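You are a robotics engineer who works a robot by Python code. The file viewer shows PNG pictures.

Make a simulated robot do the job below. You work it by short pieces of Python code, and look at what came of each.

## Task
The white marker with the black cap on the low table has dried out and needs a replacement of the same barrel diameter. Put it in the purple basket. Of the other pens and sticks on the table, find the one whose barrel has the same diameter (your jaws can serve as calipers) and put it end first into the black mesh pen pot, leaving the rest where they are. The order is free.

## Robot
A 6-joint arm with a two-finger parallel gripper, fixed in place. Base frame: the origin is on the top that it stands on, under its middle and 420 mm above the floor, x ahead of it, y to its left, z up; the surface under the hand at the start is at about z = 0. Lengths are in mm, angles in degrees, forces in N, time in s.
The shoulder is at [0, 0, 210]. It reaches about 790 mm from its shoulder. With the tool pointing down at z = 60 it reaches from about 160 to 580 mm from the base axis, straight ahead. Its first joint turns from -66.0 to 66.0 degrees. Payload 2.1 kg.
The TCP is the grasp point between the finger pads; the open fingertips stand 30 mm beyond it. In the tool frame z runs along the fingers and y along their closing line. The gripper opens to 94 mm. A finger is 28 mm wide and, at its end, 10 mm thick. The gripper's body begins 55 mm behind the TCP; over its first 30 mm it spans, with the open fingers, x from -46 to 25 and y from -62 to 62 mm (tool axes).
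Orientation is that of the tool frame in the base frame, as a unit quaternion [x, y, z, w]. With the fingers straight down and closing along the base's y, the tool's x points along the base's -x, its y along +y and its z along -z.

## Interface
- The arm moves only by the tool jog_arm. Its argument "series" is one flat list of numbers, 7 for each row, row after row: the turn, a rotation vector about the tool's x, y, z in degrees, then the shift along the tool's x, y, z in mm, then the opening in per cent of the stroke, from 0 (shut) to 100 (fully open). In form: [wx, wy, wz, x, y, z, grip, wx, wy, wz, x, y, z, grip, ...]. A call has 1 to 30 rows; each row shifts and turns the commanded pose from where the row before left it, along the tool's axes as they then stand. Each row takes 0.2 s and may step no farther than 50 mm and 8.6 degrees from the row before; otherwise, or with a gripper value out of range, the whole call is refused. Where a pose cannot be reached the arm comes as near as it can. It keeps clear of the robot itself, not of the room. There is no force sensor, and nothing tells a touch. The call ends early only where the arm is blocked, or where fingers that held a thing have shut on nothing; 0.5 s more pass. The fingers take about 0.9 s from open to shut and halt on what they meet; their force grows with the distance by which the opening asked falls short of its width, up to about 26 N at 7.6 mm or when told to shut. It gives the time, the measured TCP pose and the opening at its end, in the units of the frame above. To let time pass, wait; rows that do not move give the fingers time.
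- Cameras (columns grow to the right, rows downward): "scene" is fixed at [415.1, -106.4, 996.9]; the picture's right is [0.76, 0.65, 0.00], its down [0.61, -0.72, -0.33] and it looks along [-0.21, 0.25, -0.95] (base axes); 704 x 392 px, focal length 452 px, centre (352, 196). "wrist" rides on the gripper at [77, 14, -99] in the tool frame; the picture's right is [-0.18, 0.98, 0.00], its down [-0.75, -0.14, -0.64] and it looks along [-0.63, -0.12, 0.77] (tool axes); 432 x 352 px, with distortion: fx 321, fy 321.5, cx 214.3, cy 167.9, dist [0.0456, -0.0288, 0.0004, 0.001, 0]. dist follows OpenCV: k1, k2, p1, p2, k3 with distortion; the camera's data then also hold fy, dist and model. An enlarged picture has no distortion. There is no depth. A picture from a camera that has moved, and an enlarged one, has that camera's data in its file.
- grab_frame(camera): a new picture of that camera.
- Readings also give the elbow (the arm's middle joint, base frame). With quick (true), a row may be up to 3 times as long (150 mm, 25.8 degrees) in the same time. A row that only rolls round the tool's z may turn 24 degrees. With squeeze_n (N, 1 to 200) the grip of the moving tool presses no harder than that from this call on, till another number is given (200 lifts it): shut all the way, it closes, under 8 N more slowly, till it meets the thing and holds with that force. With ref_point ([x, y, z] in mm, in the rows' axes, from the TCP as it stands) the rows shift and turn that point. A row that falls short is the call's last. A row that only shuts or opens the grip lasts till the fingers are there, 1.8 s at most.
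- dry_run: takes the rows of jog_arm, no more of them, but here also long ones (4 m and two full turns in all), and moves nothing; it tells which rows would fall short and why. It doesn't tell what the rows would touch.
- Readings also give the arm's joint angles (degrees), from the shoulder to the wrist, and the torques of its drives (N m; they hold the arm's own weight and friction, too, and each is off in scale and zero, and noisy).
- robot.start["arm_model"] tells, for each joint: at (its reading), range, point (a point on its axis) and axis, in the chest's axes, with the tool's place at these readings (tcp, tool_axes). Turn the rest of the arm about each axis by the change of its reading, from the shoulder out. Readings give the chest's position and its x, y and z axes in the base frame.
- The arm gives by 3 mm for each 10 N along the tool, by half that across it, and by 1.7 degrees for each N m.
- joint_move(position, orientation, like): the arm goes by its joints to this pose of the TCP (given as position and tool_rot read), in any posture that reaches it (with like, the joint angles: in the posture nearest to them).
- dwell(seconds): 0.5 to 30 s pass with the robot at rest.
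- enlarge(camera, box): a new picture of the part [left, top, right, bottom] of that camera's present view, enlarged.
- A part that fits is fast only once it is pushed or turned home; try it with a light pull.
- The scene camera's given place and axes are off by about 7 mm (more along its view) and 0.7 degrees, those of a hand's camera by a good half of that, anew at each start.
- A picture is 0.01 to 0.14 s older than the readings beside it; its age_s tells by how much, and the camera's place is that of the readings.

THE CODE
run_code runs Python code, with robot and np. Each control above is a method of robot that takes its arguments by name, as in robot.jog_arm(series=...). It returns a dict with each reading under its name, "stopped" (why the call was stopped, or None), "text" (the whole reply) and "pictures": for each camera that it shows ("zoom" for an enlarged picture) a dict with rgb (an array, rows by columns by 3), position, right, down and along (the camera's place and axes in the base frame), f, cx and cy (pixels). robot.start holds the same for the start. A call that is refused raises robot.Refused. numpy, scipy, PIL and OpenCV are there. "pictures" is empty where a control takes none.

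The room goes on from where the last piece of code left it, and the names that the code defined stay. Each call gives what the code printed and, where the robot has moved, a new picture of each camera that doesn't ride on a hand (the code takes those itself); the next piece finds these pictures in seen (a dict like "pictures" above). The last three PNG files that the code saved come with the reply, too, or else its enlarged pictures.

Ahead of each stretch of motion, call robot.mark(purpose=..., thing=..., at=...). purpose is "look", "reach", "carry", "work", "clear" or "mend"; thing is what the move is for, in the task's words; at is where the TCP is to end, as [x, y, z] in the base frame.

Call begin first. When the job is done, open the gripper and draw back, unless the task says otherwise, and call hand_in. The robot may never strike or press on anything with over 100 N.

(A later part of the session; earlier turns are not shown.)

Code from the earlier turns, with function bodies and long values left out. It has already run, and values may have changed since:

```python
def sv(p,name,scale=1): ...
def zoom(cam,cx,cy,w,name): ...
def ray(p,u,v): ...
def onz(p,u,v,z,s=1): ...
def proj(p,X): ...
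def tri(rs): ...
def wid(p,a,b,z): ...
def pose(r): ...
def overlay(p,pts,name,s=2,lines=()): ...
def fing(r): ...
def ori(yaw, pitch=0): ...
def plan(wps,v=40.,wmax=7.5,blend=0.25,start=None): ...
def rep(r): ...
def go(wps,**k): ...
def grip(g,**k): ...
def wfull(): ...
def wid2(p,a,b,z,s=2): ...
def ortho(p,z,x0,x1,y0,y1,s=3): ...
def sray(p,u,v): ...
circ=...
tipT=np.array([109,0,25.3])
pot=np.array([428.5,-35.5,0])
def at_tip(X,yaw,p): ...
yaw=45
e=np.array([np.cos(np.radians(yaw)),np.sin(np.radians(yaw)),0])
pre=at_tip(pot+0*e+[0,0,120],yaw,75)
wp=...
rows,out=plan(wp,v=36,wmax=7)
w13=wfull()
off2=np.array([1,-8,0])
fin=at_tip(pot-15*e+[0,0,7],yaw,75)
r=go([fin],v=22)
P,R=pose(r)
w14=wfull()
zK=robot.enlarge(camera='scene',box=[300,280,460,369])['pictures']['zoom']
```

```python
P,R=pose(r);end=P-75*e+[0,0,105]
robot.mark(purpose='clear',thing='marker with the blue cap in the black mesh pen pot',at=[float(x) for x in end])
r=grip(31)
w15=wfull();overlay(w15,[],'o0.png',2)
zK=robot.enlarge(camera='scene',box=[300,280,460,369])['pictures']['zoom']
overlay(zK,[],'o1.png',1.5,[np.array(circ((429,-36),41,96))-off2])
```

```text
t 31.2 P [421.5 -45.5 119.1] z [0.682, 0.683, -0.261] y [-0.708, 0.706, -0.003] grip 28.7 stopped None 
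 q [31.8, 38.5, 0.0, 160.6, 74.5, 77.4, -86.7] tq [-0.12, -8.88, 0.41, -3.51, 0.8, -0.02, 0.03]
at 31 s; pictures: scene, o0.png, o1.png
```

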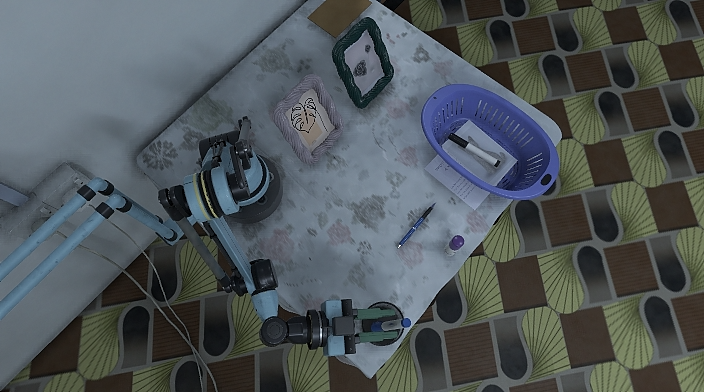

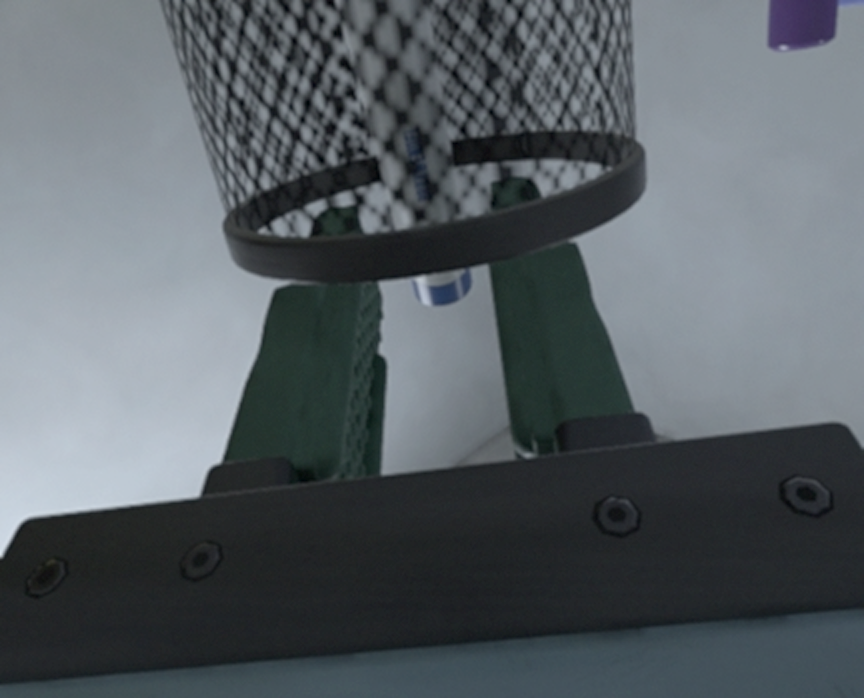

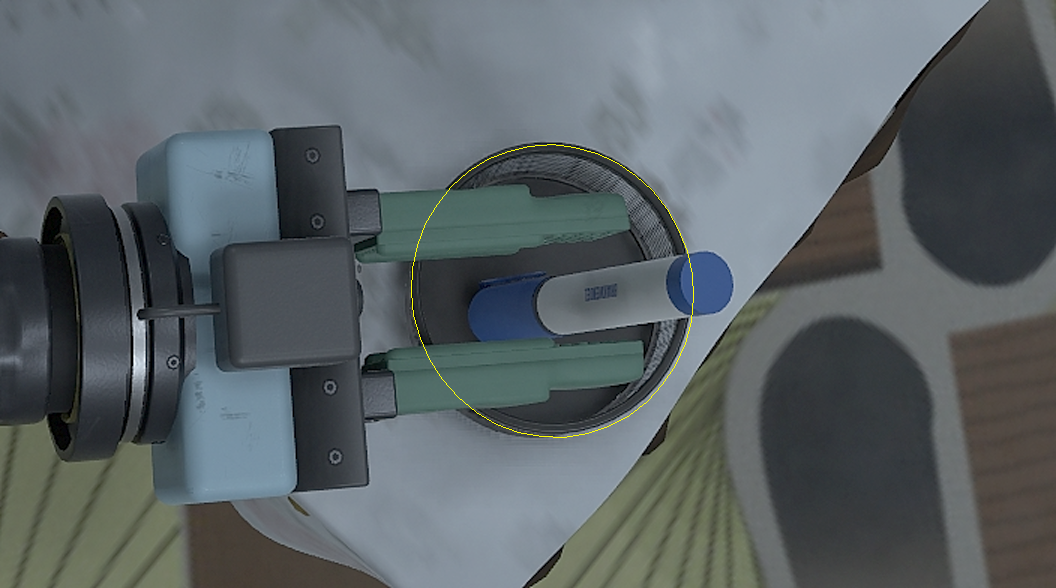

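```python
P,R=pose(r)
wp=[(P-18*e+[0,0,40],R,31),(end,ori(45,60),100)]
d=robot.dry_run(series=plan(wp,v=30)[0])['text'];print(d)
if 'every row' in d:
    r=go(wp,v=30)
    z1=zoom('scene',383,324,116,'f1.png');z2=zoom('scene',490,145,240,'f2.png');z3=zoom('scene',435,230,116,'f3.png')
```

```text
every row is in reach
t 32.9 P [366.1 -95.7 223.2] z [0.61, 0.616, -0.499] y [-0.71, 0.704, 0.001] grip 93.7 stopped None 
 q [41.3, 4.3, 0.0, 123.5, 60.1, 87.0, -88.3] tq [-0.31, -6.35, 0.45, -5.94, 0.85, -0.07, 0.0]
f1.png {'f': 2745.2, 'cx': 163.9, 'cy': -580.7} (392, 704, 3)
f2.png {'f': 1327.0, 'cx': -52.8, 'cy': 345.6} (392, 704, 3)
f3.png {'f': 2745.2, 'cx': -151.7, 'cy': -10.3} (392, 704, 3)
at 33 s; pictures: scene, f1.png, f2.png, f3.png
```

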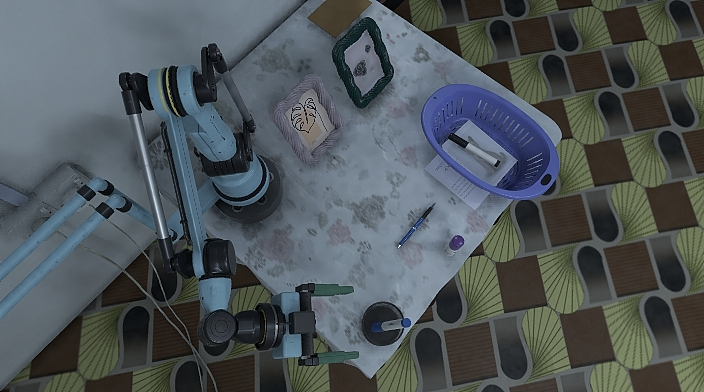

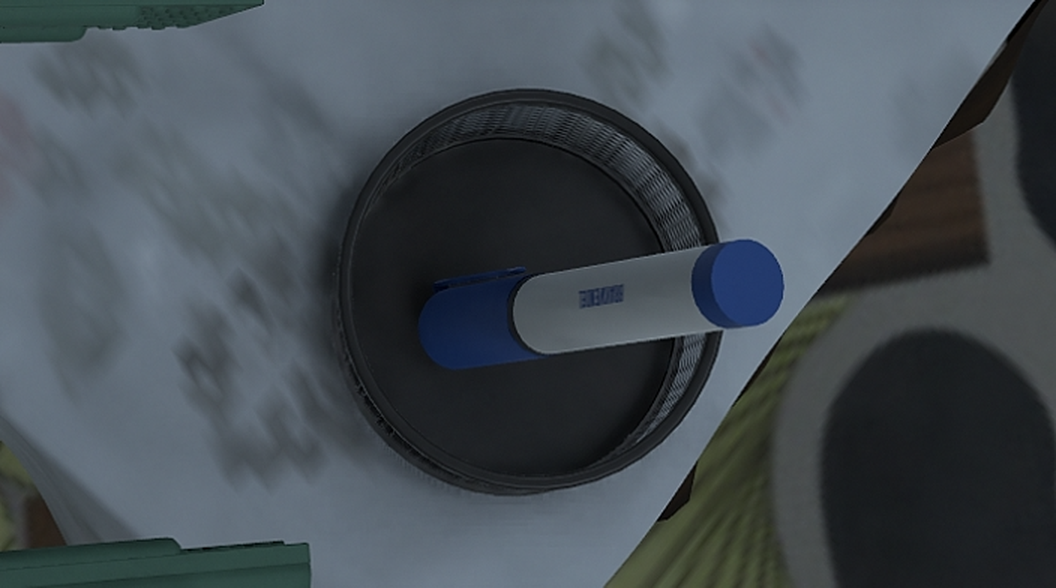

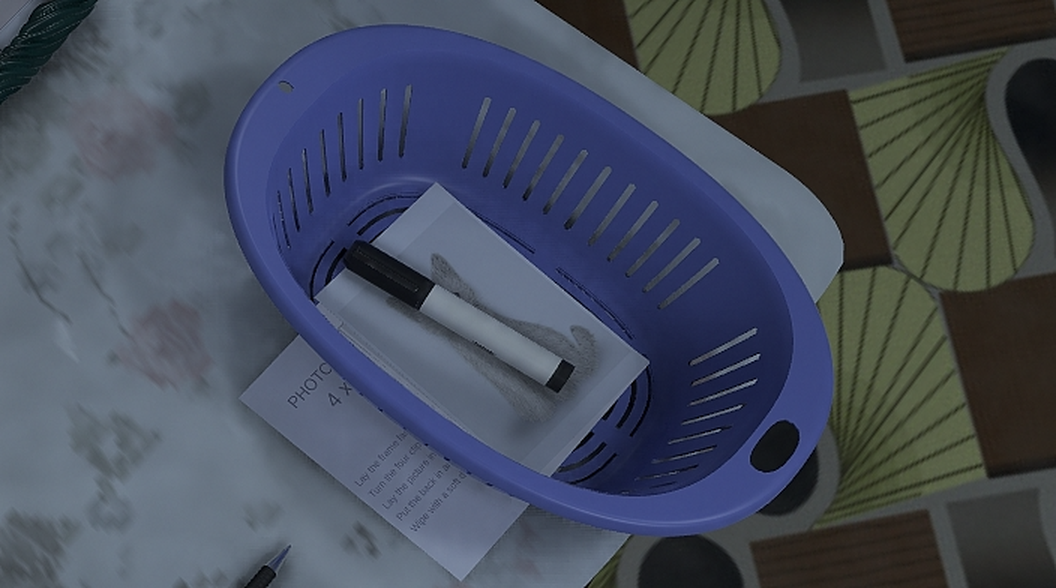

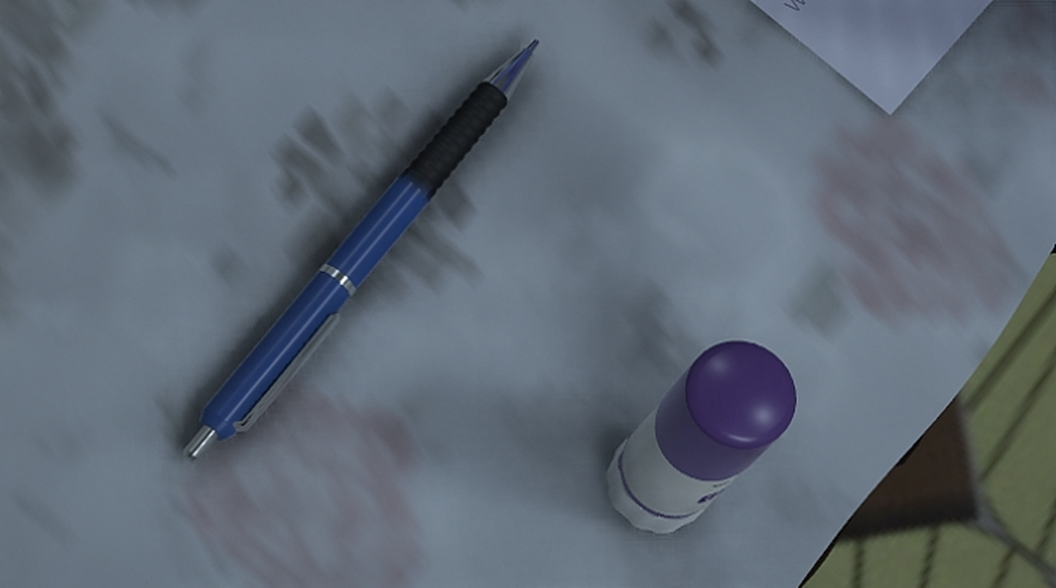

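Request:
hand_in()

```text
Handed in.
```

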